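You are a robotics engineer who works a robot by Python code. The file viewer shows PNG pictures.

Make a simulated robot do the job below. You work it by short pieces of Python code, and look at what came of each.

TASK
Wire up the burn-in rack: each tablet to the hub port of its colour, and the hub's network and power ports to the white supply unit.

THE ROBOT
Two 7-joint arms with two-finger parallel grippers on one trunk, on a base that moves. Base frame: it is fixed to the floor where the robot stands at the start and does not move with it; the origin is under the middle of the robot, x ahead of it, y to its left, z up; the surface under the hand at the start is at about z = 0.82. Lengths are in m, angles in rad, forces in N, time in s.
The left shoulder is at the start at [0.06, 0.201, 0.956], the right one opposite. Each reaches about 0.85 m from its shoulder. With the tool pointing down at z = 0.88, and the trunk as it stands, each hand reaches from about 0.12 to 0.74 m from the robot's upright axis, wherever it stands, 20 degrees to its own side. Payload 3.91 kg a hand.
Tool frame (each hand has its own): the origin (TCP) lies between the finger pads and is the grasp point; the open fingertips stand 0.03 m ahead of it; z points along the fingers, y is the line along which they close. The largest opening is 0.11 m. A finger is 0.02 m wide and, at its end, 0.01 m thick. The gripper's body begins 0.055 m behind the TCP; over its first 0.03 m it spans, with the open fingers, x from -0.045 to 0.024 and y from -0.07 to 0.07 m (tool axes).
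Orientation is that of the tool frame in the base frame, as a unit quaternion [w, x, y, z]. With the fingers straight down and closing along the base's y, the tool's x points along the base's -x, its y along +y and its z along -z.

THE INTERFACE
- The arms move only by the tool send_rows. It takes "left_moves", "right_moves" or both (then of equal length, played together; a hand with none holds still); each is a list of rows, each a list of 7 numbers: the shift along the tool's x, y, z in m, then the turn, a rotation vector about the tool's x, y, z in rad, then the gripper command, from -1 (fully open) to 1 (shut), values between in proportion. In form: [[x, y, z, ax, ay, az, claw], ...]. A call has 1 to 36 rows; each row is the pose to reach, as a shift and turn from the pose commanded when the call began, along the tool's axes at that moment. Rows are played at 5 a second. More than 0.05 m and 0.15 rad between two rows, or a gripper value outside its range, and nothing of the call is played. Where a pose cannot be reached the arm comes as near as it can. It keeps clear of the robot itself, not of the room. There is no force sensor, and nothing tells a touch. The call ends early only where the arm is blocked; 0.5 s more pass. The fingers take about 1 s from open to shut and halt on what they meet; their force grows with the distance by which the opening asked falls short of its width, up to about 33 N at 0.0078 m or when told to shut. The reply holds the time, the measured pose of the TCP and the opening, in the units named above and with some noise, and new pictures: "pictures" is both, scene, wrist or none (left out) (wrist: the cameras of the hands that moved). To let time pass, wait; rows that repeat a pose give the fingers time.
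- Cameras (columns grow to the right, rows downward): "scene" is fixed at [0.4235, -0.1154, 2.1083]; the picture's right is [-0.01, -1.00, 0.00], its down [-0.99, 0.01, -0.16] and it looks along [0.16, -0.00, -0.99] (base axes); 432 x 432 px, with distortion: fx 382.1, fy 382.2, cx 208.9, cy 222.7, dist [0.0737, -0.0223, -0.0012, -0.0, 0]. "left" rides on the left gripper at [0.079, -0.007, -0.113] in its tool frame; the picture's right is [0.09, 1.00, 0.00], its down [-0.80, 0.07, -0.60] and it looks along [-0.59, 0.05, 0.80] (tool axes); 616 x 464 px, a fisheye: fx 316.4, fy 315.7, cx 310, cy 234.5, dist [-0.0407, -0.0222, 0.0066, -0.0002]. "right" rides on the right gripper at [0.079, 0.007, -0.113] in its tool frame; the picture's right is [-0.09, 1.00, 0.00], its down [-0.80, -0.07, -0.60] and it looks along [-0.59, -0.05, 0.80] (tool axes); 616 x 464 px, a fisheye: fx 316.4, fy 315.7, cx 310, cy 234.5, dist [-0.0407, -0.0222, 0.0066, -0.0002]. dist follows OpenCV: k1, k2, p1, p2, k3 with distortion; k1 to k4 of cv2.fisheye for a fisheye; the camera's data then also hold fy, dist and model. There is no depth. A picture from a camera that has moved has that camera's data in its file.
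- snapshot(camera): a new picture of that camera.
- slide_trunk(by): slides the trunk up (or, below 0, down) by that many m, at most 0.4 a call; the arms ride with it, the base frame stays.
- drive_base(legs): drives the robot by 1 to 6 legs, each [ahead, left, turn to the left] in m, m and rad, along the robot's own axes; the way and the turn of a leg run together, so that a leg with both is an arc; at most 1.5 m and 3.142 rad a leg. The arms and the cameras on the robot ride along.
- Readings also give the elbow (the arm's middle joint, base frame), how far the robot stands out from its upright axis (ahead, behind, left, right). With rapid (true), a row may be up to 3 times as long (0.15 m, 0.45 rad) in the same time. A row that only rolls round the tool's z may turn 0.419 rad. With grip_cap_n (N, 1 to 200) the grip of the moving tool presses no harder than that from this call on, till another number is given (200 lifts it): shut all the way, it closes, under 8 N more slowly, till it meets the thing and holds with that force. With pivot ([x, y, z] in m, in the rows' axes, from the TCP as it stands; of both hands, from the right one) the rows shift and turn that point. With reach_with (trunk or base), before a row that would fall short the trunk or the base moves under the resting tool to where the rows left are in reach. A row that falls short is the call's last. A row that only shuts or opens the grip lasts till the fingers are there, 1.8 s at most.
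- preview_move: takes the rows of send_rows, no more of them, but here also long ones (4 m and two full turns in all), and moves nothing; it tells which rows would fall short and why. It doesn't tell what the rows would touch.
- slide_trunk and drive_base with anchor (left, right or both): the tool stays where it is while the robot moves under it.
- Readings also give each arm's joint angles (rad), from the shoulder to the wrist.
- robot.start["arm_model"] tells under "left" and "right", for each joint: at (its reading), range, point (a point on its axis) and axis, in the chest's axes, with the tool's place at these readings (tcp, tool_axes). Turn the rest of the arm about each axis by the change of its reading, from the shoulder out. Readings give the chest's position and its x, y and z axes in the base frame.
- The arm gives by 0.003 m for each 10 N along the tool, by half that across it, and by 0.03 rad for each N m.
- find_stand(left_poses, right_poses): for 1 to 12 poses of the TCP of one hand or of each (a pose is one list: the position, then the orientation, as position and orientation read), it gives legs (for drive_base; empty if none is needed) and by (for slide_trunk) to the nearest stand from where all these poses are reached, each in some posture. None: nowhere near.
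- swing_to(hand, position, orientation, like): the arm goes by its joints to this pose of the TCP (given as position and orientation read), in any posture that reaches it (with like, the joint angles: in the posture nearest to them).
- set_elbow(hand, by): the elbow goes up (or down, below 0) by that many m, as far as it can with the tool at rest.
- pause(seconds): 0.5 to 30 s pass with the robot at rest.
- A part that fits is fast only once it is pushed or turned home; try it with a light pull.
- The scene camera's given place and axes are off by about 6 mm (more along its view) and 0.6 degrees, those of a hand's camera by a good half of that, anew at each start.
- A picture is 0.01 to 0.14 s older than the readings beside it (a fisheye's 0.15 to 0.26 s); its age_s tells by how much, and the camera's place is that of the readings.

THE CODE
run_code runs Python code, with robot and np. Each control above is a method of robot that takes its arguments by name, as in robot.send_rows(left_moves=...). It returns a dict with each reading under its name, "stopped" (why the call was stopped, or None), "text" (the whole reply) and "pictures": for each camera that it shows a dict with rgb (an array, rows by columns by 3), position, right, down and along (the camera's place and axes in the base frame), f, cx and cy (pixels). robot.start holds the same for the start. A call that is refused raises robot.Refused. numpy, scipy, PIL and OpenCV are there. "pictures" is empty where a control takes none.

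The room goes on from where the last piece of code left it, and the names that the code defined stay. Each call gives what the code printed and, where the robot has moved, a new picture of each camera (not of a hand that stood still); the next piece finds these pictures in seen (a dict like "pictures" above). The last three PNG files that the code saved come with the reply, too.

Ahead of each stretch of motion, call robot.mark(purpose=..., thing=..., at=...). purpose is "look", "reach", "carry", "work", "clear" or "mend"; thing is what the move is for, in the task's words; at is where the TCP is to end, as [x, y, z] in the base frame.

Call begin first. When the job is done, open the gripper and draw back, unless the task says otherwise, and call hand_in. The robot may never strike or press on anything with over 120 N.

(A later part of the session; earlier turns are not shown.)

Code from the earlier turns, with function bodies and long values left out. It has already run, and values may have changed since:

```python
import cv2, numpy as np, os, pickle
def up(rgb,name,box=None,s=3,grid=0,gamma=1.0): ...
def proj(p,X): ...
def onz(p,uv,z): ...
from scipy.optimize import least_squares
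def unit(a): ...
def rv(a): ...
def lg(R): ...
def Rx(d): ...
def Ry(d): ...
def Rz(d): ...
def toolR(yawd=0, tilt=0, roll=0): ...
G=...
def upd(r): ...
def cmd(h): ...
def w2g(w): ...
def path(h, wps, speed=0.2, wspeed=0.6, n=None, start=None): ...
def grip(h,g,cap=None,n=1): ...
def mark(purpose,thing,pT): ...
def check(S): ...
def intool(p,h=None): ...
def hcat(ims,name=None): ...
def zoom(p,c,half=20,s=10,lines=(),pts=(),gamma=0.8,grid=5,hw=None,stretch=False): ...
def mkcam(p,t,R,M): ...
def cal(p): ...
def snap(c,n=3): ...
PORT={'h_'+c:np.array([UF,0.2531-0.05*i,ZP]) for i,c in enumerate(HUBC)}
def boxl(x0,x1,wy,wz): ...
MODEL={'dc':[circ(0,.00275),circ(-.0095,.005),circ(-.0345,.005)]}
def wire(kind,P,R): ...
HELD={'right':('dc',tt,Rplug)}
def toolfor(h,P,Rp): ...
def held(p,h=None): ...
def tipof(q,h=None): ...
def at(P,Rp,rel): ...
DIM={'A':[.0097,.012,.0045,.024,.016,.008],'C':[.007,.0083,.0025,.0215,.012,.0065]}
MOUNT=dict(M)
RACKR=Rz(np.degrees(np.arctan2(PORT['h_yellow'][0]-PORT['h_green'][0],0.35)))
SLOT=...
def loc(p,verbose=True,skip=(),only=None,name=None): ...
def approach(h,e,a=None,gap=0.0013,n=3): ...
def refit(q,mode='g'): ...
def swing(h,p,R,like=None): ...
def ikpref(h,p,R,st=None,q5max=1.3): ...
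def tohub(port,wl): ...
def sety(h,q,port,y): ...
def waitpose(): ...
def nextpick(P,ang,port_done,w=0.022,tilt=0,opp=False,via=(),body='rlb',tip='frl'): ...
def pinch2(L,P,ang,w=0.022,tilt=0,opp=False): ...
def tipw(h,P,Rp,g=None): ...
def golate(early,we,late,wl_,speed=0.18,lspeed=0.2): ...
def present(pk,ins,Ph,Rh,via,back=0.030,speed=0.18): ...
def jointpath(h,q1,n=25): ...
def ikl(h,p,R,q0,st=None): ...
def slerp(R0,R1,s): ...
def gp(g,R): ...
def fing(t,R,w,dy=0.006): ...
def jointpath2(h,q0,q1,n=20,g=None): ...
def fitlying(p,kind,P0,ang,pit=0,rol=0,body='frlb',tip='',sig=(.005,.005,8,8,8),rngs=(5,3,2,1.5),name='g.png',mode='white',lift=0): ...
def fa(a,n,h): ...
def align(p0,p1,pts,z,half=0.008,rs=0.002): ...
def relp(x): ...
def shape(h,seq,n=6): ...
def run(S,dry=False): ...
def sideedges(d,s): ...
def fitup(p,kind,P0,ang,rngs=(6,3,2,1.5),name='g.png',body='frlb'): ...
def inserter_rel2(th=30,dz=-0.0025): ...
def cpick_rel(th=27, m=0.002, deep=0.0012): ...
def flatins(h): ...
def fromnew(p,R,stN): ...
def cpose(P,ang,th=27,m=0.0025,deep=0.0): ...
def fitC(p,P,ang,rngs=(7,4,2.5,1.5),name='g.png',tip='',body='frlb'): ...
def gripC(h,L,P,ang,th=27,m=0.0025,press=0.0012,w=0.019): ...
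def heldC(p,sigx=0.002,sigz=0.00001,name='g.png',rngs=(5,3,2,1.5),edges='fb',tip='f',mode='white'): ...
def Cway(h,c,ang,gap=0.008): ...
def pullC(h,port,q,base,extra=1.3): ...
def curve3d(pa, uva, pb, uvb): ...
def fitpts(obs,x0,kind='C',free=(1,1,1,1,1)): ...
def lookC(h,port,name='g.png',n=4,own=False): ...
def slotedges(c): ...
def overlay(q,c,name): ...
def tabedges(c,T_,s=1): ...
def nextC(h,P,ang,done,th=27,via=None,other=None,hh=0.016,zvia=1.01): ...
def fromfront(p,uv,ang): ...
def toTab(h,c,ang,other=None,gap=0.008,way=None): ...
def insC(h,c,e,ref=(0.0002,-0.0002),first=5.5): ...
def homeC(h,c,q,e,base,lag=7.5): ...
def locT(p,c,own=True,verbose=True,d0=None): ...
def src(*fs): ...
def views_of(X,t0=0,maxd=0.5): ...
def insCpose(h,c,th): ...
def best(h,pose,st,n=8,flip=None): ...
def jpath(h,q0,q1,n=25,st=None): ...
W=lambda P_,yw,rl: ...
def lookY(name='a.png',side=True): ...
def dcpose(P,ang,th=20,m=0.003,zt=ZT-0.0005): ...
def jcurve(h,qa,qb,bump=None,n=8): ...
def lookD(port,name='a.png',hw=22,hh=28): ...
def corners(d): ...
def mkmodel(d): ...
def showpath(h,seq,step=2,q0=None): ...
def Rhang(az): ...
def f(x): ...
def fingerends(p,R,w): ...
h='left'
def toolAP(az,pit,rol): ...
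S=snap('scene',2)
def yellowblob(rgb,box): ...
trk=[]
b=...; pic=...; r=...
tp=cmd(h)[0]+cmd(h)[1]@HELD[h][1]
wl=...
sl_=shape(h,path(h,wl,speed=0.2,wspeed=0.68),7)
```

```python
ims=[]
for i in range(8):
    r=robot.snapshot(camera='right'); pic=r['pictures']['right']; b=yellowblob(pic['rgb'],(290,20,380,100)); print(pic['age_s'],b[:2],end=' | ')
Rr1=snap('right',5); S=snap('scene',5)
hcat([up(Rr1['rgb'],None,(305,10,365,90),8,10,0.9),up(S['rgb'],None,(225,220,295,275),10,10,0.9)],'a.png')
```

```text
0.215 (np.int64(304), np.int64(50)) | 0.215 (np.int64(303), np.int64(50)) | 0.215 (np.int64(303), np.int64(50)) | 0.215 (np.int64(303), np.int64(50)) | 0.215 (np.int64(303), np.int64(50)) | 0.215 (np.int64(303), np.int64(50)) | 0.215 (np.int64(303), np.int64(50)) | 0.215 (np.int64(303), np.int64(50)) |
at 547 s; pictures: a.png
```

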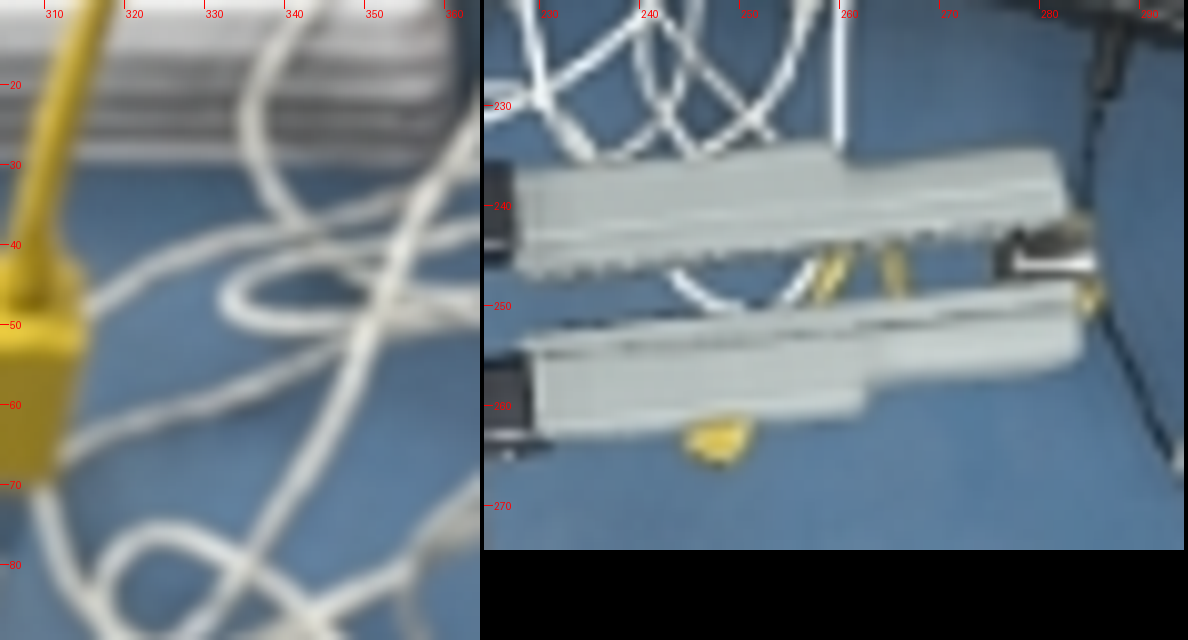

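```python
r=upd(robot.pause(seconds=2.0)); print([ (k,v) for k,v in r.items() if 'time' in k])
trk=[]
for i in range(14):
    r=robot.snapshot(camera='right'); pic=r['pictures']['right']; b=yellowblob(pic['rgb'],(250,5,400,130)); trk.append(pic); print(r['taken'],pic['age_s'],int(b[0]),int(b[1]))
hcat([up(x['rgb'],None,(280,20,370,95),3,0,0.9) for x in trk[:10:2]],'a.png')
```

```text
[('time_s', 549.4)]
 0.213 299 51
 0.213 299 50
 0.213 299 51
 0.213 299 51
 0.213 299 50
 0.213 299 51
 0.213 299 51
 0.213 299 51
 0.213 299 51
 0.213 299 51
 0.213 299 51
 0.213 299 51
 0.213 299 51
 0.213 299 51
at 549 s; pictures: scene, a.png
```

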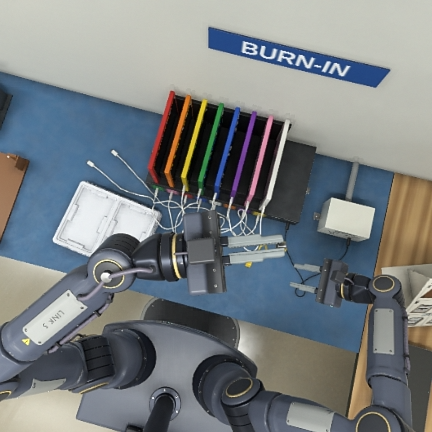

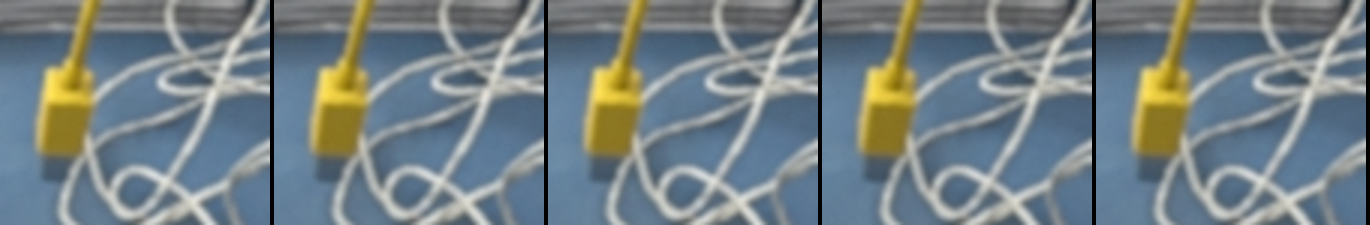

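```python
Rr1=snap('right',10); S=snap('scene',8); q1=loc(Rr1)
hcat([up(Rr1['rgb'],None,(280,25,325,90),12,5,0.8),up(S['rgb'],None,(235,245,270,280),16,5,0.9)],'a.png')
```

```text
loc 303 right tool-cmd [-1.57 -0.56 -0.28] [-0.23  0.2   0.06] {} edges 10 med 0.07
at 549 s; pictures: a.png
```

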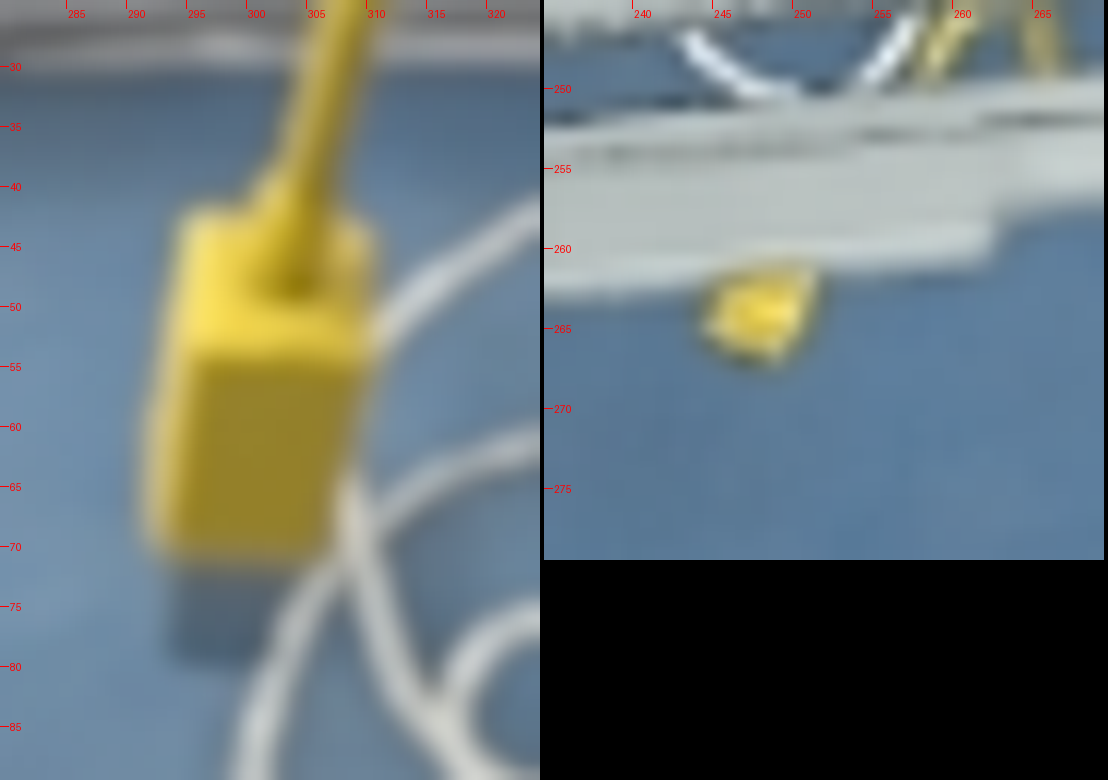

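```python
def ray(p,uv):
    X=onz(p,[uv],0.5)[0]; return p['position'],unit(X-p['position'])
def tri(obs):
    A=np.zeros((3,3)); b=np.zeros(3)
    for p,uv in obs:
        o,d=ray(p,uv); M=np.eye(3)-np.outer(d,d); A+=M; b+=M@o
    X=np.linalg.solve(A,b); return X,[np.round(proj(p,X)[0]-uv,1) for p,uv in obs]
X,r_=tri([(q1,(302.5,48.3)),(S,(248.3,263.3))]); print(X,r_,np.linalg.norm(X-q1['position']))
# near face: top-left, top-right, bottom-left, bottom-right; far rear corners; tip corners
o1=[(295.2,54.0),(310.9,54.6),(292.8,71.3),(307.3,71.6),(294.3,41.6),(309.8,43.0),(293.8,79.8)]
def fitY(p,o,a,b,ta,tb,X0,x0=None,sigX=0.002,lb=0.0213,lt=0.0117):
    def pts(x):
        R=Rz(x[3])@Ry(x[4])@Rx(x[5]); C=x[:3]
        loc_=[(-a/2,-b/2,0),(a/2,-b/2,0),(-a/2,-b/2,-lb),(a/2,-b/2,-lb),(-a/2,b/2,0),(a/2,b/2,0),(-ta/2,-tb/2,-lb-lt)]
        return np.array(loc_)@R.T+C
    f=lambda x:np.r_[((proj(p,pts(x))-np.array(o))/0.6).ravel(),(x[:3]-X0)/sigX]
    s=least_squares(f,np.r_[X0,0,0,0],x_scale=[.001]*3+[1]*3); return s.x,np.sqrt(np.mean(s.fun**2))
for a,b,ta,tb in ((0.0113,0.0138,0.008,0.0117),(0.0138,0.0113,0.0117,0.008),(0.012,0.015,0.008,0.0117),(0.015,0.012,0.0117,0.008)):
    print(a,b,*[np.round(v,4) for v in fitY(q1,o1,a,b,ta,tb,X)])
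```

```text
[ 0.5186 -0.0846  1.0543] [array([-0.9,  0.2]), array([ 0. , -0.2])] 0.24539519649492866
0.0113 0.0138 [ 0.5194 -0.0848  1.0548  0.1697 10.9141  2.3146] 0.4117
0.0138 0.0113 [ 0.5193 -0.0839  1.0535  0.2138  9.3392  0.6576] 2.0036
0.012 0.015 [ 0.5193 -0.0832  1.0536  0.1323 11.1045  1.3814] 0.6105
0.015 0.012 [ 0.5192 -0.0821  1.0519  0.8764  9.7615  0.3357] 2.5037
at 549 s; pictures: none, as the robot has not moved
```

```python
DIM['N']=[0.0117,0.0079,0.0116,0.0213,0.0114,0.0138]; MODEL['N']=mkmodel(DIM['N']); LN=DIM['N'][0]
x,_=fitY(q1,o1,0.0114,0.0138,0.008,0.0117,X); Rl=Rz(x[3])@Ry(x[4])@Rx(x[5]); RN=np.c_[-Rl[:,2],-Rl[:,1],-Rl[:,0]]; Crear=x[:3]
def insN(th=40,dz=-0.006,m=0.003):
    R=toolR(0,th); return np.array([-(LN+m+0.01*np.cos(np.radians(th))),0,dz])-0.03*R[:,2],R
TW=65; piv=np.array([Crear[0],Crear[1],0]); pl0,Rl0=cmd('left')
wl=[(Rz(a_)@(pl0-piv)+piv,Rz(a_)@Rl0) for a_ in (TW/2,TW)]
RN2=Rz(TW)@RN; PN2=Crear+RN2[:,0]*(LN+DIM['N'][3]); pb,Rb=at(PN2,RN2,insN()); print(PN2,pb,np.round(Rb,2))
wr=[(pb-0.05*Rb[:,2],Rb,w2g(0.04))]
sl_=path('left',wl,wspeed=0.6); sr_=path('right',wr,n=len(sl_)); showpath('left',sl_,4); showpath('right',sr_,4); run({'left':sl_,'right':sr_},dry=True)
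```

```text
[ 0.5155 -0.0898  1.0223] [ 0.5134 -0.0985  1.0664] [[ 0.35  0.9   0.24]
 [ 0.69 -0.43  0.58]
 [ 0.63 -0.04 -0.78]]
[ 0.499 -0.051  1.585] [-0.94  0.12 -0.19  1.31 -2.21 -0.53  2.09] 0.0002 0.66 [0.2  0.32 1.44]
[ 0.485 -0.064  1.585] [-2.17  0.38 -1.5   1.39 -2.82 -0.23  2.94] 0.0 0.04 [0.1  0.25 1.45]
[ 0.48  -0.082  1.585] [-1.72  1.38 -2.52  1.22 -1.71 -0.92  2.97] 0.0002 0.03 [ 0.12 -0.05  1.29]
[ 0.48  -0.088  1.585] [-1.72  1.42 -2.54  1.25 -1.77 -0.89  2.97] 0.0262 0.03 [ 0.12 -0.05  1.28]
[ 0.519 -0.227  1.081] [0.85 0.37 0.49 1.74 0.32 1.28 1.08] 0.0002 0.73 [ 0.25 -0.36  1.38]
[ 0.512 -0.184  1.091] [0.79 0.22 0.5  1.92 0.39 1.07 1.27] 0.0 0.74 [ 0.23 -0.33  1.41]
[ 0.503 -0.139  1.102] [0.68 0.09 0.55 2.06 0.4  0.86 1.55] 0.0001 0.59 [ 0.2  -0.3   1.42]
[ 0.501 -0.128  1.105] [0.64 0.06 0.56 2.09 0.38 0.81 1.66] 0.0 0.56 [ 0.19 -0.29  1.43]
11 rows: left hand would fall short: row 7, 8, 9, 10, 11 (row 7: the arm would meet the robot's body; short by 0.002 m and 0.07 rad; another posture of the arm reaches the last pose; with reach_with the robot looks for a place from which the rows are in reach)
at 549 s; pictures: scene
```

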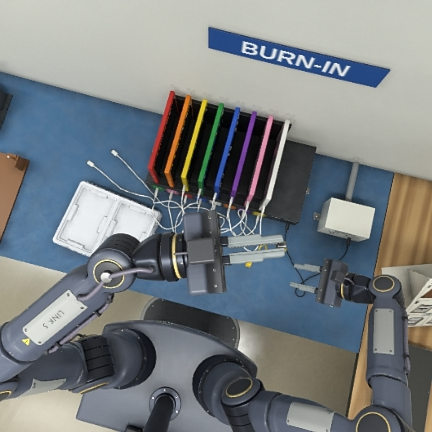

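```python
RN=np.c_[-Rl[:,2],Rl[:,1],Rl[:,0]]; TW=-32
wl=[(Rz(a_)@(pl0-piv)+piv,Rz(a_)@Rl0) for a_ in (TW/2,TW)]
RN2=Rz(TW)@RN; PN2=Crear+RN2[:,0]*(LN+DIM['N'][3]); pb,Rb=at(PN2,RN2,insN()); print(PN2,pb,np.round(Rb,2))
pr0,Rr0=cmd('right')
wr=[(np.array([0.56,-0.18,1.11]),slerp(Rr0,Rb,0.55)),(pb-0.05*Rb[:,2],Rb,w2g(0.04))]
sr_=path('right',wr); sl_=path('left',wl,n=len(sr_)); showpath('left',sl_,4); qq=showpath('right',sr_,3); print(np.round(ikl('right',pb,Rb,qq)[0],2)); run({'left':sl_,'right':sr_},dry=True)
```

```text
[ 0.5147 -0.0803  1.0223] [ 0.5347 -0.0947  1.06  ] [[-0.43  0.53 -0.73]
 [ 0.23  0.85  0.48]
 [ 0.87  0.04 -0.49]]
[ 0.501 -0.05   1.585] [-0.9   0.14 -0.18  1.28 -2.13 -0.61  2.03] 0.0001 0.73 [0.2  0.32 1.44]
[ 0.509 -0.046  1.585] [-0.76  0.25 -0.18  1.14 -1.93 -0.95  1.93] 0.0001 0.93 [0.24 0.3  1.44]
[ 0.519 -0.045  1.585] [-0.63  0.42 -0.15  0.91 -1.81 -1.27  1.95] 0.0001 0.73 [0.29 0.27 1.43]
[ 0.521 -0.045  1.585] [-0.6   0.47 -0.13  0.84 -1.79 -1.35  1.98] 0.0 0.66 [0.3  0.26 1.43]
[ 0.523 -0.228  1.084] [0.84 0.4  0.49 1.7  0.3  1.32 1.08] 0.0 0.68 [ 0.26 -0.36  1.37]
[ 0.549 -0.202  1.106] [0.69 0.57 0.55 1.46 0.2  1.58 1.1 ] 0.0001 0.43 [ 0.32 -0.37  1.34]
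[ 0.564 -0.166  1.108] [0.52 0.76 0.59 1.25 0.09 1.8  1.05] 0.0001 0.2 [ 0.38 -0.36  1.3 ]
[ 0.571 -0.124  1.088] [ 0.37  0.95  0.61  1.12 -0.01  1.96  0.96] 0.0 0.05 [ 0.43 -0.32  1.27]
[ 0.571 -0.119  1.084] [ 0.35  0.97  0.62  1.11 -0.03  1.97  0.95] 0.0 0.04 [ 0.44 -0.32  1.26]
[ 0.38  0.93  0.62  1.33 -0.02  1.8   0.94]
11 rows: every row is in reach
at 549 s; pictures: scene
```

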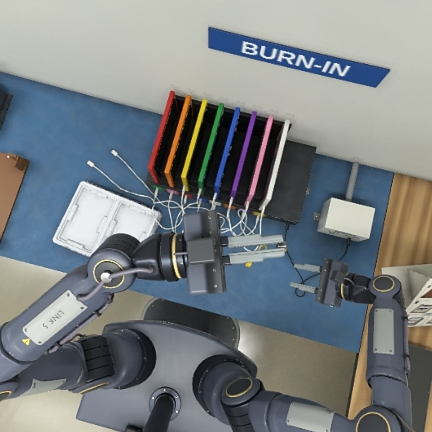

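```python
TW=-38; THN=43
wl=[(Rz(a_)@(pl0-piv)+piv,Rz(a_)@Rl0) for a_ in (TW/2,TW)]
RN2=Rz(TW)@RN; PN2=Crear+RN2[:,0]*(LN+DIM['N'][3]); pb,Rb=at(PN2,RN2,insN(THN))
wr=[(np.array([0.55,-0.18,1.11]),slerp(Rr0,Rb,0.55)),(pb-0.04*Rb[:,2],Rb,w2g(0.036))]
sr_=path('right',wr); sl_=path('left',wl,n=len(sr_)-2)
mark('reach','hanging plug of the network cable',pb)
run({'left':sl_,'right':sr_}); upd(robot.pause(seconds=1.0))
Rr2=snap('right',4); Rr3=snap('right',4)
hcat([zoom(x_,proj(x_,PN2-0.016*RN2[:,0])[0],50,6,hw=40,lines=wire('N',PN2,RN2),grid=10) for x_ in (Rr2,Rr3)],'a.png')
```

```text
left t=551.9 p [ 0.5248 -0.0461  1.5848] err mm [-0.7 -0.6 -0.2] deg [ 0.03  0.04 -0.04] w 0.0069 elb [0.32 0.25 1.42] q [-0.57  0.56 -0.1   0.69 -1.76 -1.46  2.03]
right t=551.9 p [ 0.5578 -0.1185  1.0815] err mm [-1.2 -1.1 -0.7] deg [ 0.04  0.17 -0.1 ] w 0.0365 elb [ 0.41 -0.33  1.28] q [0.41 0.86 0.61 1.26 0.01 1.82 0.98]
at 553 s; pictures: scene, right, left, a.png
```

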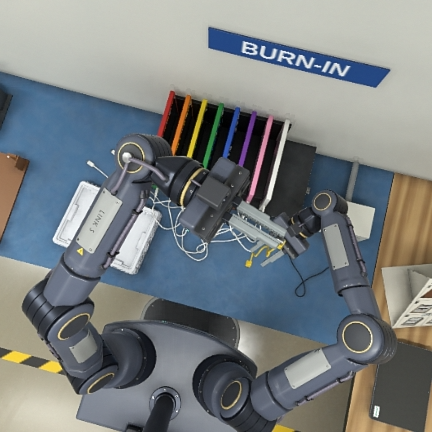

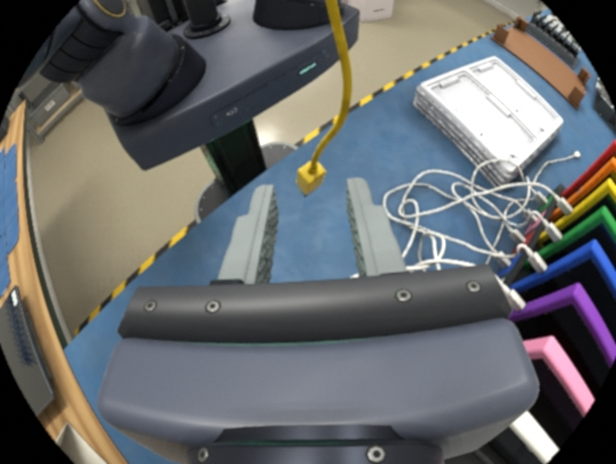

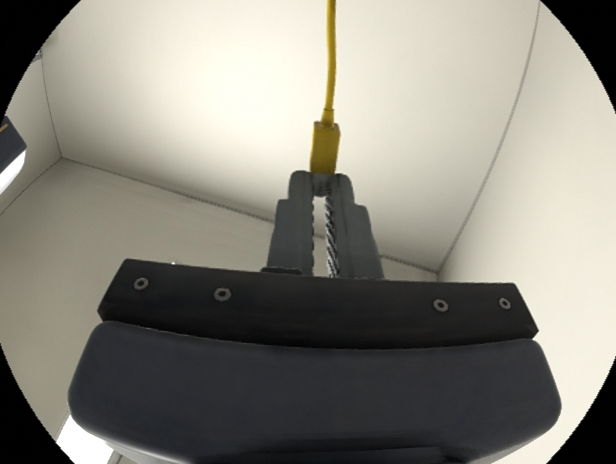

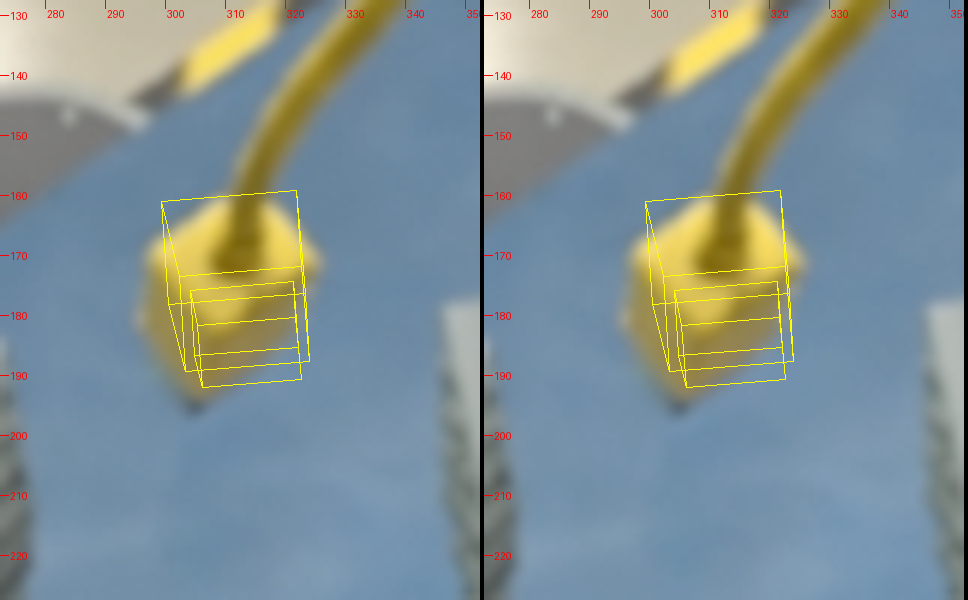

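```python
upd(robot.pause(seconds=2.0)); Rr4=snap('right',8); S=snap('scene',8)
hcat([zoom(x_,(311,177),24,14,hw=20,grid=5) for x_ in (Rr3,Rr4)]+[up(S['rgb'],None,(238,248,266,278),14,5,0.9)],'a.png')
```

```text
at 555 s; pictures: scene, a.png
```

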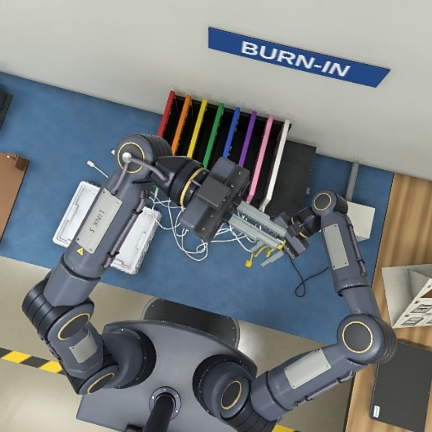

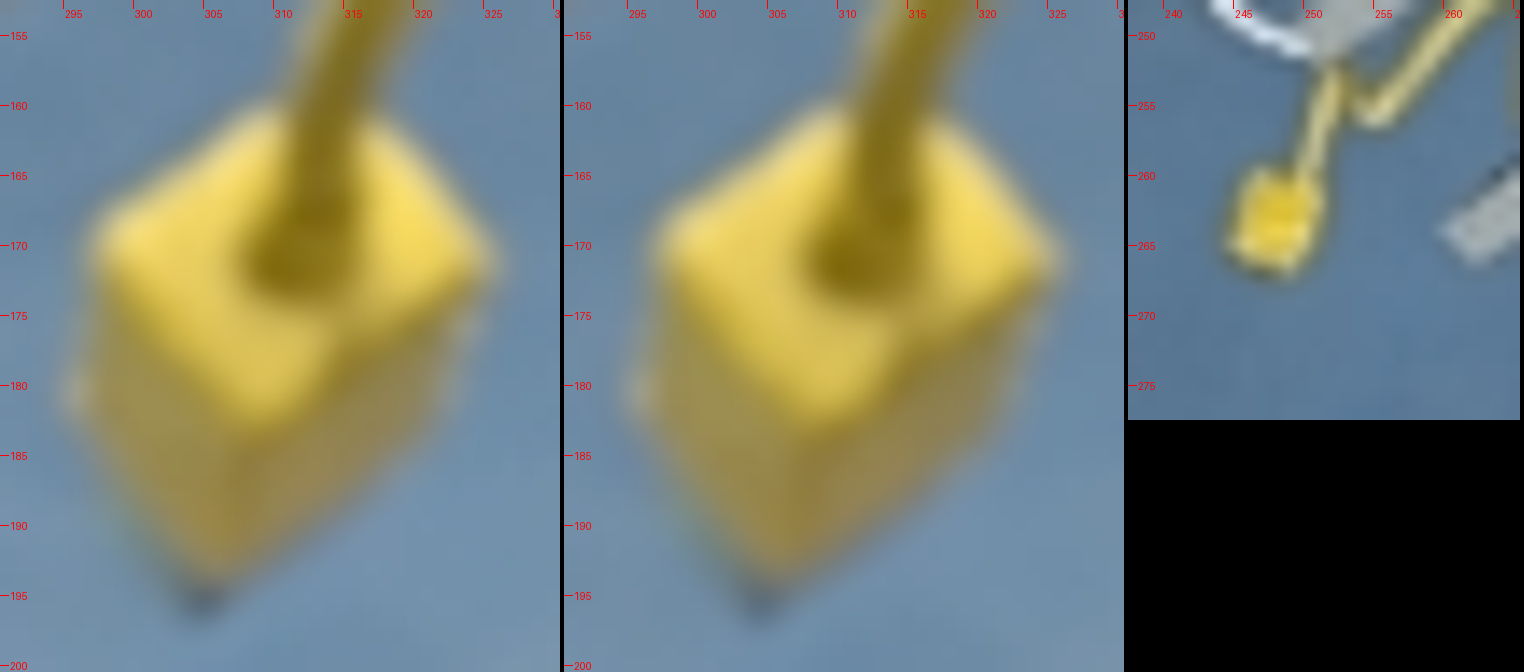

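```python
lb=DIM['N'][3]; W2,T2=DIM['N'][5]/2,DIM['N'][4]/2
def cN(P,R): return lambda x,sy,sz:P+R@np.array([x,sy*W2,sz*T2])
P0N=Crear+RN[:,0]*(LN+lb)
c=cN(P0N,RN)
for nm,a_ in {'r++':(-LN-lb,1,1),'r+-':(-LN-lb,1,-1),'r-+':(-LN-lb,-1,1),'r--':(-LN-lb,-1,-1),'f++':(-LN,1,1),'f+-':(-LN,1,-1),'f-+':(-LN,-1,1)}.items(): print(nm,np.round(proj(Rr4,c(*a_))[0],1))
zoom(Rr4,(311,177),24,14,hw=20,grid=5,lines=wire('N',P0N,RN)).save('a.png')
qq=np.array(G.r['right_joint angles'])
for th in (43,50):
  for d in (0,12,20):
    pb,Rb=at(P0N,RN,insN(th)); Rb2=rv(RN[:,0]*np.radians(d))@Rb; pb2=P0N+rv(RN[:,0]*np.radians(d))@(pb-P0N)
    q_,e_,m_,el_=ikl('right',pb2,Rb2,qq); print(th,d,np.round(Rb2[:,2],2),np.round(q_,2),round(e_,4),round(m_,2))
```

```text
r++ [326.  168.7]
r+- [313.6 155.8]
r-+ [308.9 182. ]
r-- [296.5 168.7]
f++ [322.5 181.2]
f+- [311.4 169.3]
f-+ [307.  193.6]
43 0 [-0.85  0.02 -0.53] [-0.19  0.93 -0.06  1.24 -0.    1.98  0.31] 0.0156 0.03
43 12 [-0.83  0.18 -0.53] [-0.01  0.93  0.18  1.22 -0.    1.98  0.58] 0.0021 0.03
43 20 [-0.8   0.27 -0.53] [ 0.26  0.97  0.61  1.25 -0.15  1.94  0.91] 0.0001 0.07
50 0 [-0.78  0.03 -0.63] [ 0.1   0.94  0.51  1.24 -0.28  1.98  0.6 ] 0.0001 0.03
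50 12 [-0.76  0.16 -0.63] [ 0.22  0.94  0.63  1.28 -0.26  1.92  0.82] 0.0 0.09
50 20 [-0.74  0.25 -0.63] [ 0.25  0.9   0.61  1.31 -0.2   1.85  0.9 ] 0.0001 0.15
at 555 s; pictures: a.png
```

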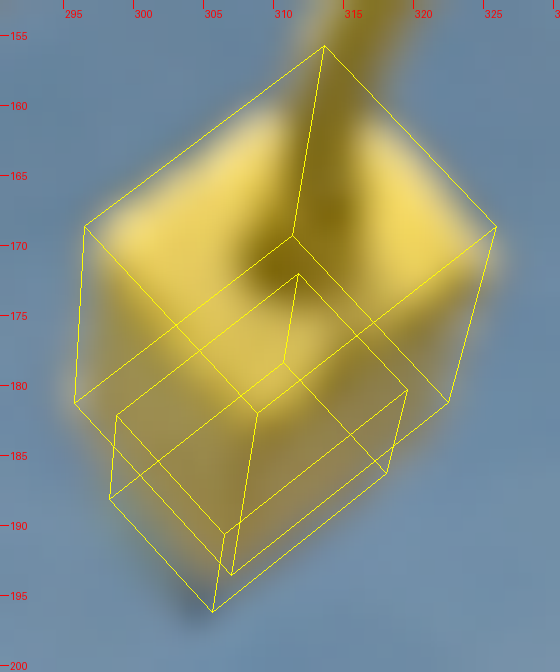

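```python
THN=48; PN=P0N+np.array([0,0,-0.0005])
def grabpose(d,back=0):
    pb,Rb=at(PN,RN,insN(THN)); Q=rv(RN[:,0]*np.radians(d)); Rb2=Q@Rb; return PN+Q@(pb-PN)-back*Rb2[:,2],Rb2
err=Rr4['T'][0]-Rr4['cmd'][0]
wr=[(grabpose(24,0.02)[0]-err*0.5,grabpose(24)[1],w2g(0.034)),(grabpose(9)[0]-err*0.5,grabpose(9)[1],w2g(0.03))]
sr_=path('right',wr,speed=0.07,wspeed=0.5); showpath('right',sr_,2)
if run({'right':sr_},dry=True):
    run({'right':sr_}); p=snap('right',4); zoom(p,proj(p,PN-0.02*RN[:,0])[0],32,10,hw=42,grid=10,lines=wire('N',PN,RN)).save('a.png')
```

```text
[ 0.558 -0.114  1.082] [ 0.38  0.88  0.61  1.25 -0.01  1.83  0.97] 0.0 0.18 [ 0.42 -0.33  1.28]
[ 0.552 -0.1    1.076] [ 0.29  0.91  0.6   1.23 -0.12  1.89  0.95] 0.0 0.12 [ 0.43 -0.3   1.28]
[ 0.542 -0.09   1.068] [ 0.23  0.95  0.62  1.23 -0.22  1.95  0.85] 0.0 0.06 [ 0.44 -0.29  1.28]
[ 0.535 -0.087  1.062] [ 0.21  0.98  0.64  1.24 -0.27  1.97  0.79] 0.0001 0.04 [ 0.45 -0.28  1.27]
7 rows: every row is in reach 
 
right t=557.3 p [ 0.536  -0.0874  1.062 ] err mm [ 0.6 -0.3 -0.2] deg [-0.06 -0.02  0.03] w 0.0307 elb [ 0.44 -0.28  1.27] q [ 0.21  0.97  0.64  1.25 -0.27  1.97  0.79]
at 557 s; pictures: scene, right, a.png
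```

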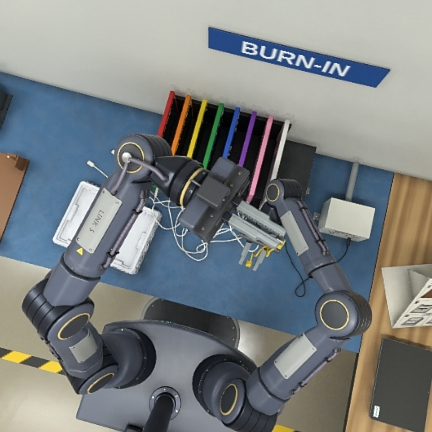

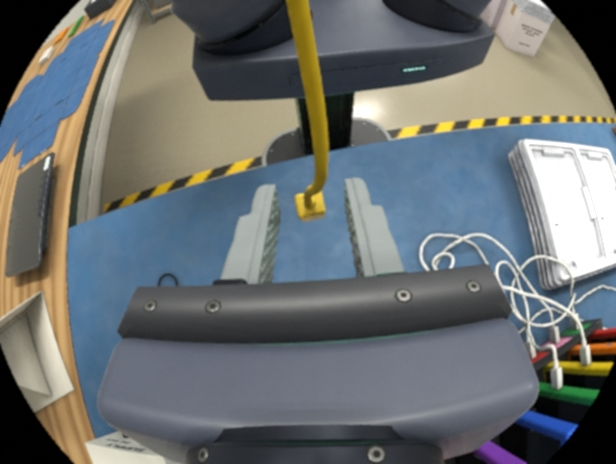

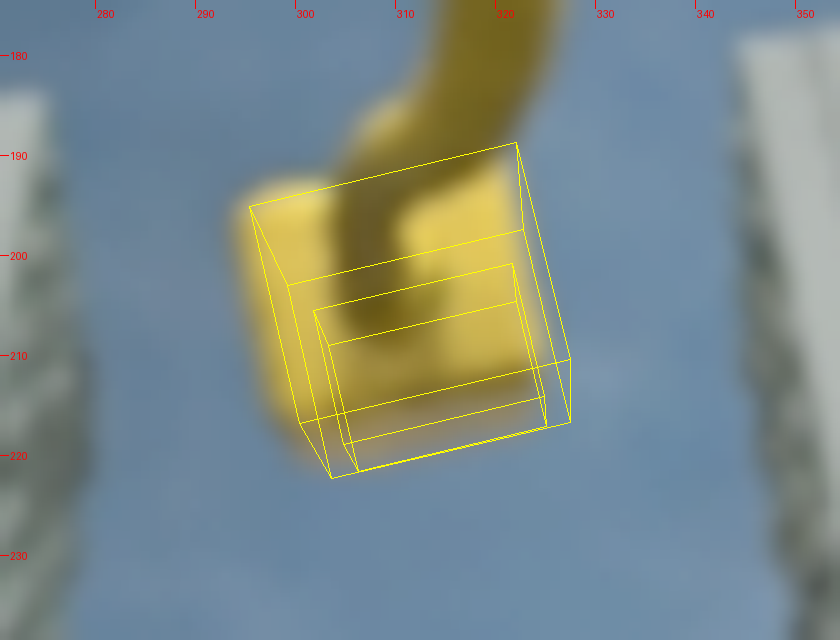

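```python
grip('right',1.0); p=snap('right',5); print(p['w'])
pr,Rr=insN(THN); HELD['right']=('N',-Rr.T@pr,Rr.T); qi=intool(p)
hcat([zoom(qi,(311,205),26,12,hw=24,grid=5,lines=wire(*HELD['right'])),zoom(qi,(311,205),26,12,hw=24,grid=5)],'a.png')
```

```text
right t=558.0 p [ 0.5361 -0.0871  1.0623] err mm [0.6 0.  0.1] deg [-0.01 -0.02  0.13] w 0.0131 elb [ 0.44 -0.28  1.27] q [ 0.21  0.97  0.64  1.25 -0.26  1.97  0.79]
0.0131
at 558 s; pictures: scene, right, a.png
```

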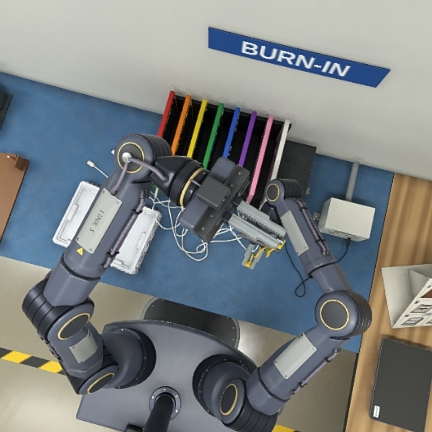

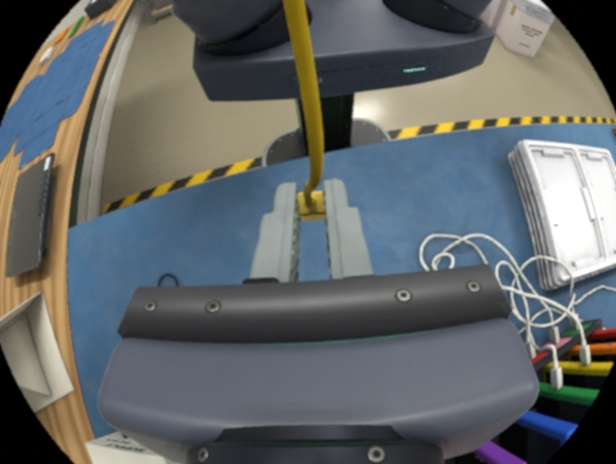

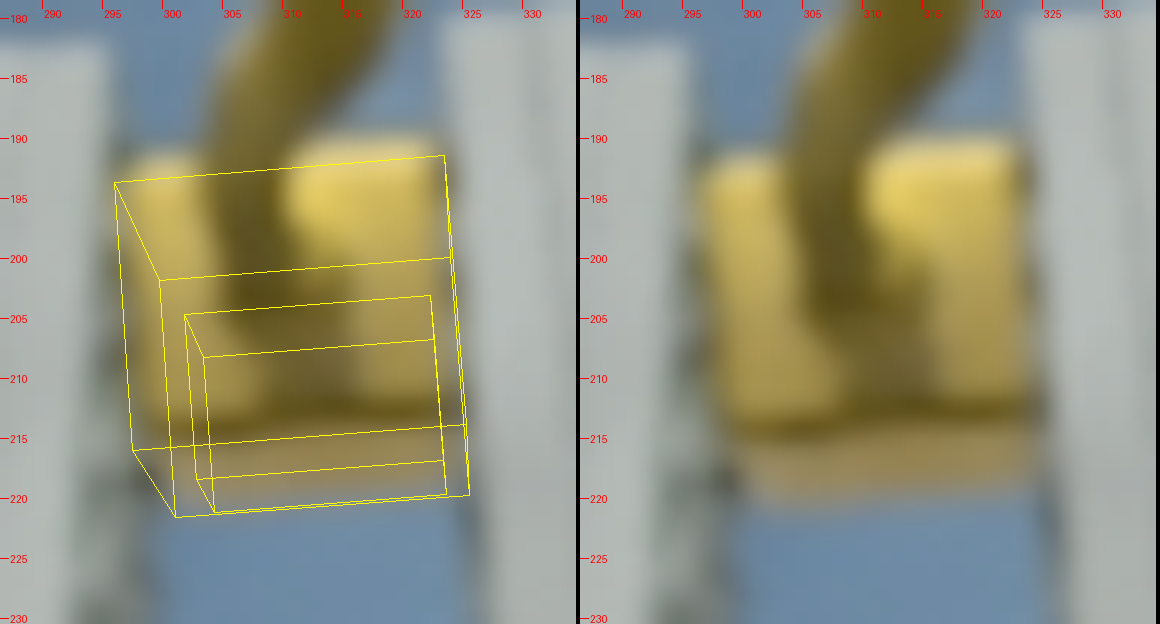

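```python
k,tt,Rt=HELD['right']; HELD['right']=(k,tt+Rt@[0,0,-0.0006],Rt)
k,tt,Rt=HELD['left']; HELD['left']=(k,tt+Rt@[0.0006,0,0],Rt)
Ph,Rh=np.array([0.60,-0.14,1.055]),Rz(12)
pl0,Rl0=cmd('left'); pa_,Ra_=toolfor('left',Ph,Rh); print(pa_,np.round(Ra_,2))
wl=[(np.array([0.54,-0.02,1.40]),slerp(Rl0,Ra_,0.3)),(np.array([0.565,-0.05,1.20]),slerp(Rl0,Ra_,0.72)),(pa_,Ra_)]
T_=PORT['lans']; pr0,Rr0=cmd('right'); pe,Re=toolfor('right',T_-[0.028,0,0],RACKR); print(pe,np.degrees(lg(Re@Rr0.T)))
wr=[(np.array([0.545,-0.18,1.03]),slerp(Rr0,Re,0.28)),(np.array([0.575,-0.28,0.97]),slerp(Rr0,Re,0.68)),(pe+[-0.025,0.005,0.03],slerp(Rr0,Re,0.96)),(pe,Re)]
sr_=path('right',wr,wspeed=0.68); sl_=path('left',wl,n=len(sr_)-2,wspeed=0.68); print(len(sr_),len(sl_))
qL_=showpath('left',sl_,3); qR_=showpath('right',sr_,2)
for i in range(0,len(sr_),2):
    a_=sl_[min(i,len(sl_)-1)]; b_=sr_[i]; ra=a_[0]+a_[1]@(HELD['left'][1]-0.04*HELD['left'][2][:,0]); rb=b_[0]+b_[1]@(HELD['right'][1]-0.04*HELD['right'][2][:,0]); cam=b_[0]+b_[1]@MOUNT['right'][0]
    print(i,round(np.linalg.norm(ra-rb),3),np.round(ra,2),np.round(rb,2),np.round(cam,2))
pb,Rb=at(Ph,Rh,insN(40)); print(np.round(ikl('right',pb,Rb,qR_)[0],2))
run({'left':sl_,'right':sr_},dry=True)
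```

```text
[ 0.5955 -0.1134  1.055 ] [[-0.98 -0.    0.21]
 [-0.21  0.   -0.98]
 [-0.   -1.   -0.  ]]
[ 0.6305 -0.3401  0.8649] [  -8.2369 -100.895     6.2365]
15 15
[ 0.526 -0.042  1.572] [-0.56  0.53 -0.1   0.79 -1.75 -1.45  2.  ] 0.0001 0.56 [0.32 0.26 1.42]
[ 0.535 -0.023  1.458] [-0.48  0.38 -0.12  1.36 -1.66 -1.38  1.83] 0.0001 0.62 [0.29 0.29 1.43]
[ 0.547 -0.024  1.333] [-0.42  0.41 -0.15  1.71 -1.54 -1.32  1.77] 0.0 0.69 [0.3  0.3  1.42]
[ 0.564 -0.048  1.209] [-0.39  0.6  -0.15  1.88 -1.38 -1.24  1.78] 0.0001 0.77 [0.35 0.27 1.4 ]
[ 0.586 -0.092  1.094] [-0.38  0.89 -0.11  1.84 -1.2  -1.16  1.83] 0.0001 0.82 [0.42 0.22 1.35]
[ 0.596 -0.113  1.055] [-0.39  1.   -0.09  1.78 -1.15 -1.12  1.88] 0.0 0.88 [0.44 0.2  1.32]
[ 0.536 -0.096  1.06 ] [ 0.23  0.95  0.64  1.27 -0.3   1.94  0.76] 0.0 0.06 [ 0.44 -0.29  1.28]
[ 0.54  -0.144  1.045] [ 0.33  0.81  0.66  1.41 -0.45  1.75  0.64] 0.0001 0.25 [ 0.41 -0.32  1.31]
[ 0.547 -0.191  1.025] [ 0.47  0.67  0.67  1.59 -0.59  1.48  0.53] 0.0001 0.52 [ 0.36 -0.34  1.33]
[ 0.558 -0.233  1.004] [ 0.61  0.55  0.68  1.75 -0.71  1.15  0.46] 0.0001 0.85 [ 0.32 -0.36  1.35]
[ 0.571 -0.27   0.978] [ 0.75  0.49  0.65  1.9  -0.87  0.77  0.45] 0.0 0.75 [ 0.29 -0.37  1.36]
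[ 0.585 -0.306  0.944] [ 0.76  0.49  0.45  2.01 -1.25  0.3   0.67] 0.0002 0.64 [ 0.29 -0.37  1.36]
[ 0.604 -0.334  0.897] [ 1.2   0.82  0.81  2.03 -2.54  0.4   1.54] 0.0 0.32 [ 0.26 -0.46  1.25]
[ 0.631 -0.34   0.865] [ 1.24  1.02  0.86  1.94 -2.73  0.46  1.54] 0.0 0.13 [ 0.27 -0.48  1.19]
0 0.478 [ 0.52 -0.07  1.54] [ 0.52 -0.09  1.06] [ 0.57 -0.1   1.2 ]
2 0.433 [ 0.51 -0.06  1.46] [ 0.53 -0.14  1.04] [ 0.54 -0.14  1.19]
4 0.395 [ 0.52 -0.05  1.38] [ 0.53 -0.19  1.02] [ 0.51 -0.19  1.16]
6 0.362 [ 0.52 -0.06  1.31] [ 0.55 -0.23  0.99] [ 0.48 -0.23  1.13]
8 0.335 [ 0.52 -0.07  1.23] [ 0.57 -0.27  0.96] [ 0.47 -0.26  1.08]
10 0.318 [ 0.54 -0.09  1.16] [ 0.58 -0.31  0.93] [ 0.46 -0.3   1.01]
12 0.299 [ 0.55 -0.13  1.09] [ 0.61 -0.33  0.88] [ 0.46 -0.33  0.93]
14 0.29 [ 0.56 -0.15  1.06] [ 0.63 -0.34  0.85] [ 0.49 -0.33  0.88]
[ 0.78  0.19  0.96  2.26 -1.35  0.37  0.98]
15 rows: every row is in reach  right {'finger-table': (np.float64(16.2), 14)}
at 558 s; pictures: scene
```

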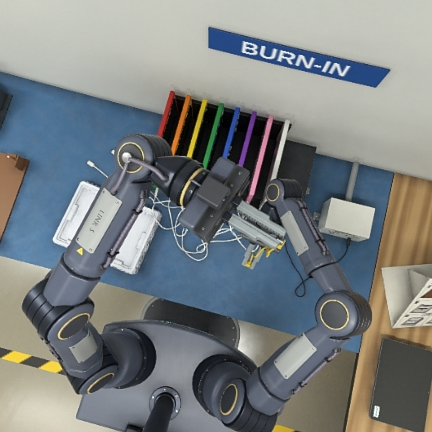

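```python
pe,Re=toolfor('right',T_-[0.021,0,0.004],RACKR)
wr=[(np.array([0.55,-0.18,1.03]),slerp(Rr0,Re,0.28)),(np.array([0.585,-0.28,0.97]),slerp(Rr0,Re,0.66)),(pe+[-0.018,0.005,0.035],slerp(Rr0,Re,0.94)),(pe,Re)]
sr_=path('right',wr,wspeed=0.62); sl_=path('left',wl,n=len(sr_)-2,wspeed=0.68)
ext=[(toolfor('right',T_+[d,0,0],RACKR)[0],Re,1.0) for d in (-0.003,0.02)]
if run({'left':sl_,'right':sr_+ext},dry=True) or True:
    print(check({'left':sl_,'right':sr_+ext}))
    mark('carry','network plug to the LAN socket of the white supply unit',toolfor('right',T_+[0.011,0,0],RACKR)[0])
    run({'left':sl_,'right':sr_})
    h='right'; q,e,a=lookD('lans',hw=26,hh=32)
```

```text
18 rows: every row is in reach  right {'finger-table': (np.float64(12.2), 15), 'finger-supply': (np.float64(-6.6), 17)}
(True, '18 rows: every row is in reach')
  right {'finger-table': (np.float64(12.2), 15)}
left t=562.8 p [ 0.5962 -0.1126  1.0557] err mm [0.7 0.8 0.7] deg [ 0.25 -0.35 -0.05] w 0.0069 elb [0.44 0.2  1.33] q [-0.41  1.   -0.12  1.78 -1.14 -1.14  1.88]
right t=562.8 p [ 0.6377 -0.3406  0.8584] err mm [ 0.1 -0.4 -2.5] deg [0.07 0.16 0.24] w 0.0130 elb [ 0.27 -0.48  1.17] q [ 1.26  1.07  0.89  1.91 -2.7   0.47  1.46]
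  pic 311 tip-port [-20.63  -1.54  -6.21] deg [0.08 0.05 0.15] tool-cmd [ 0.4 -1.7 -2.2] read [ 0.  -0.8 -0.7] pts 1
at 563 s; pictures: scene, right, left, a.png
```

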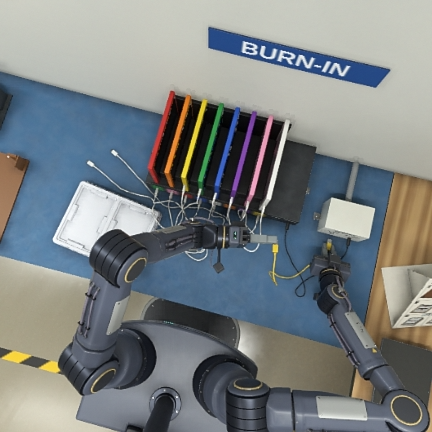

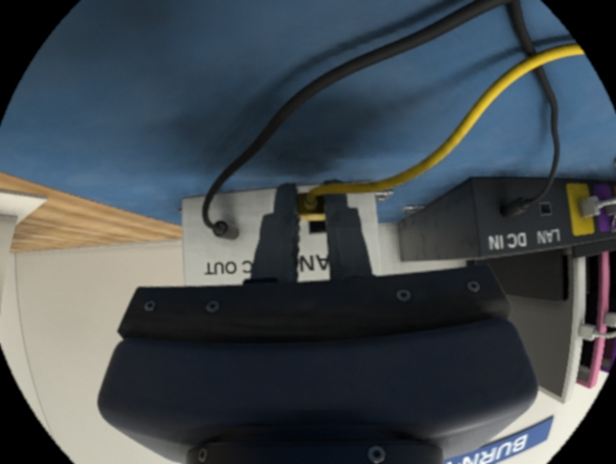

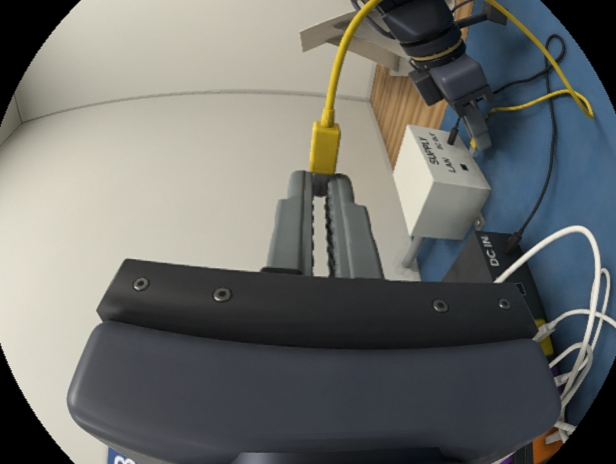

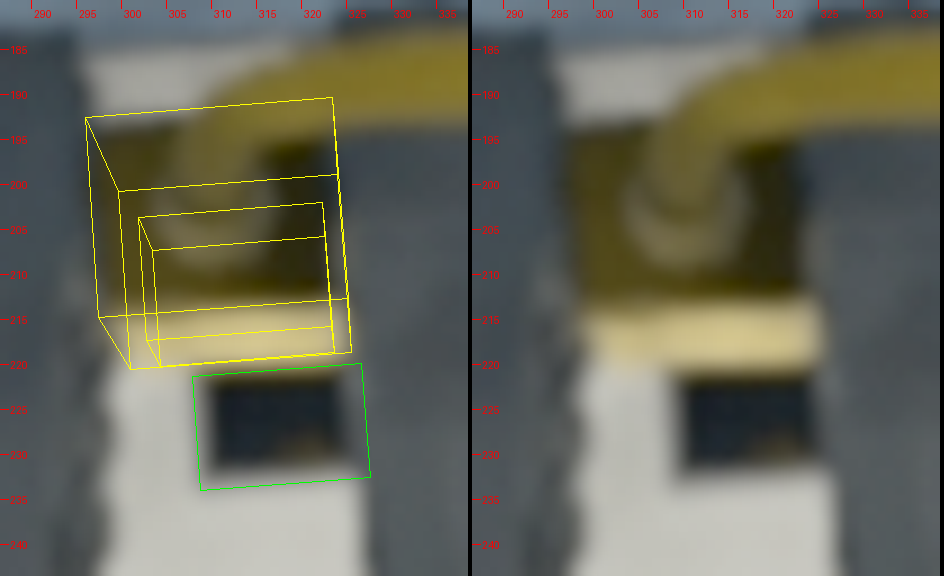

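```python
p=G.pics[q['id']]
for kw in ({},{'skip':('lans',)}):
    qq_=loc(p,**kw); print(np.round((tipof(qq_)[0]-T_)*1e3,2), np.round(proj(qq_,boxl(0,0,*SLOT['lans'])[0]@RACKR.T+T_)[:4],1).tolist())
pl=loc(snap('left',8)); Pw,Rw=tipof(qq_); slN=[(boxl(0,0,*SLOT['lans'])[0]@RACKR.T+T_,(0,255,0))]
c=proj(pl,Pw)[0]; hcat([zoom(pl,c,26,12,hw=20,lines=wire('N',Pw,Rw)+slN,grid=5),zoom(pl,c,26,12,hw=20,grid=5)],'a.png')
c=proj(qq_,PORT['lanh'])[0]; zoom(qq_,c,20,10,hw=50,lines=[(boxl(0,0,*SLOT['lans'])[0]@RACKR.T+PORT['lanh'],(0,255,0))],grid=10).save('b.png')
```

```text
loc 311 right tool-cmd [ 0.39 -1.74 -2.17] [0.08 0.05 0.15] {'lanh': 0.2} edges 15 med 0.15
[-20.62  -1.6   -6.21] [[307.9, 221.4], [326.7, 219.9], [327.7, 232.6], [308.8, 234.0]]
loc 311 right tool-cmd [ 0.39 -1.74 -2.17] [0.08 0.05 0.15] {'lanh': 0.2} edges 15 med 0.15
[-20.62  -1.6   -6.21] [[307.9, 221.4], [326.7, 219.9], [327.7, 232.6], [308.8, 234.0]]
loc 312 left tool-cmd [-1.07 -0.2  -0.78] [ 0.23 -0.18 -0.07] {'lans': 0.0} edges 0 med 0.00
at 563 s; pictures: a.png, b.png
```

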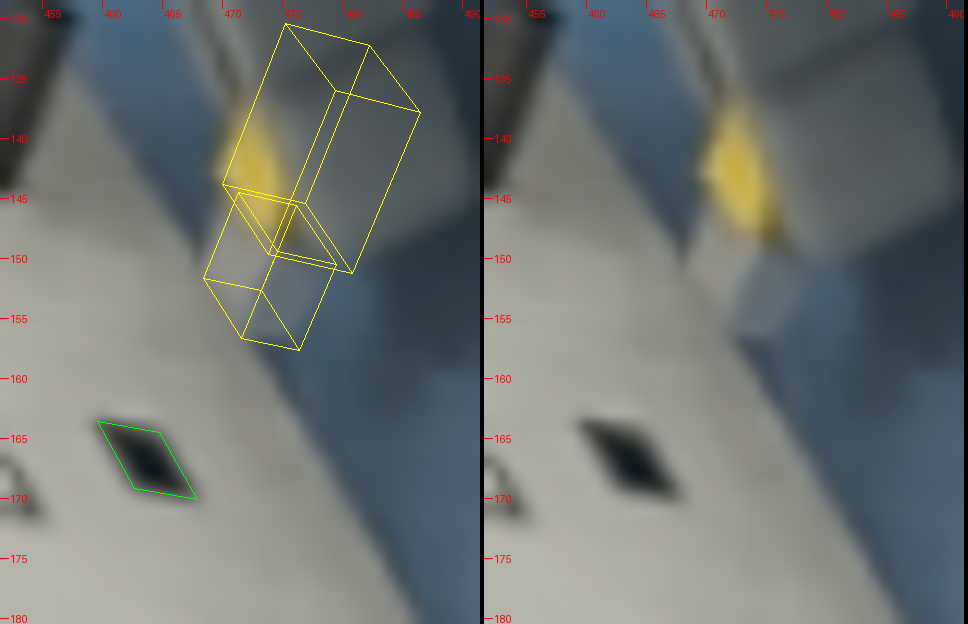

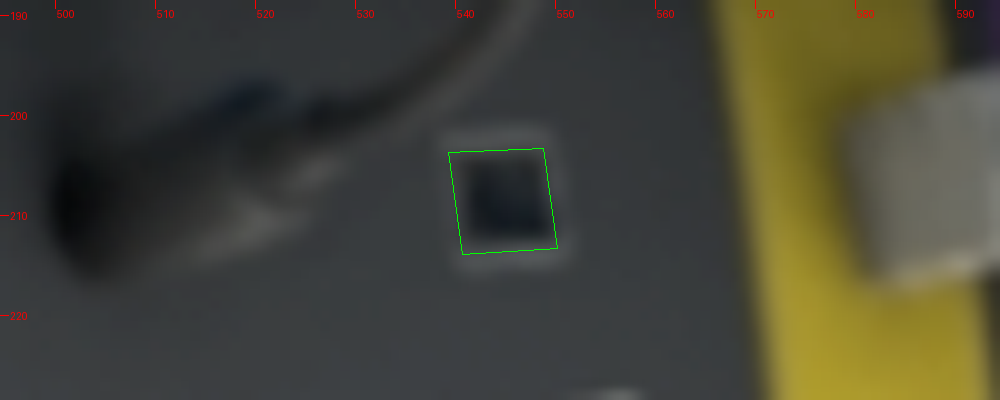

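```python
bias=np.array([0,-0.0002,0.0008])
mark('work','network plug into the LAN socket of the supply unit',toolfor('right',T_+[0.011,0,0],RACKR)[0])
def lookN(port,name='a.png',side=True):
    p=snap('right',5); q=loc(p,verbose=False,skip=(port,)); P,Rp=tipof(q); e=(P-PORT[port])@RACKR+bias; a=np.degrees(lg(RACKR.T@Rp))
    print('  pic',p['id'],'tip-port',np.round(e*1e3,2),'deg',np.round(a,2),'tool-cmd',np.round((q['T'][0]-p['cmd'][0])*1e3,1),'read',np.round((p['T'][0]-p['cmd'][0])*1e3,1),'pts',len(q['pts']))
    slN=[(boxl(0,0,*SLOT[port])[0]@RACKR.T+PORT[port],(0,255,0))]; c=proj(q,P-0.01*Rp[:,0])[0]
    ims=[zoom(q,c,26,9,hw=20,lines=held(q)+slN,grid=5,gamma=0.6),zoom(q,c,26,9,hw=20,grid=5,gamma=0.6)]
    if side:
        pl=cal(snap('left',6)); pl=mkcam(pl,*plT,MOUNT['left']); c=proj(pl,P-0.004*Rp[:,0])[0]
        ims+=[zoom(pl,c,19,12,hw=14,lines=wire('N',P,Rp)+slN,grid=5),zoom(pl,c,19,12,hw=14,grid=5)]
    hcat(ims,name); return q,e,a
plT=pl['T']
approach('right',e+bias,None,gap=0.003,n=4); q,e,a=lookN('lans')
```

```text
pic 313 tip-port [-3.33  1.5  -0.51] deg [0.09 0.08 0.16] tool-cmd [ 0.1 -0.2 -2.7] read [-0.2  0.  -0.5] pts 1
at 564 s; pictures: scene, right, a.png
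```

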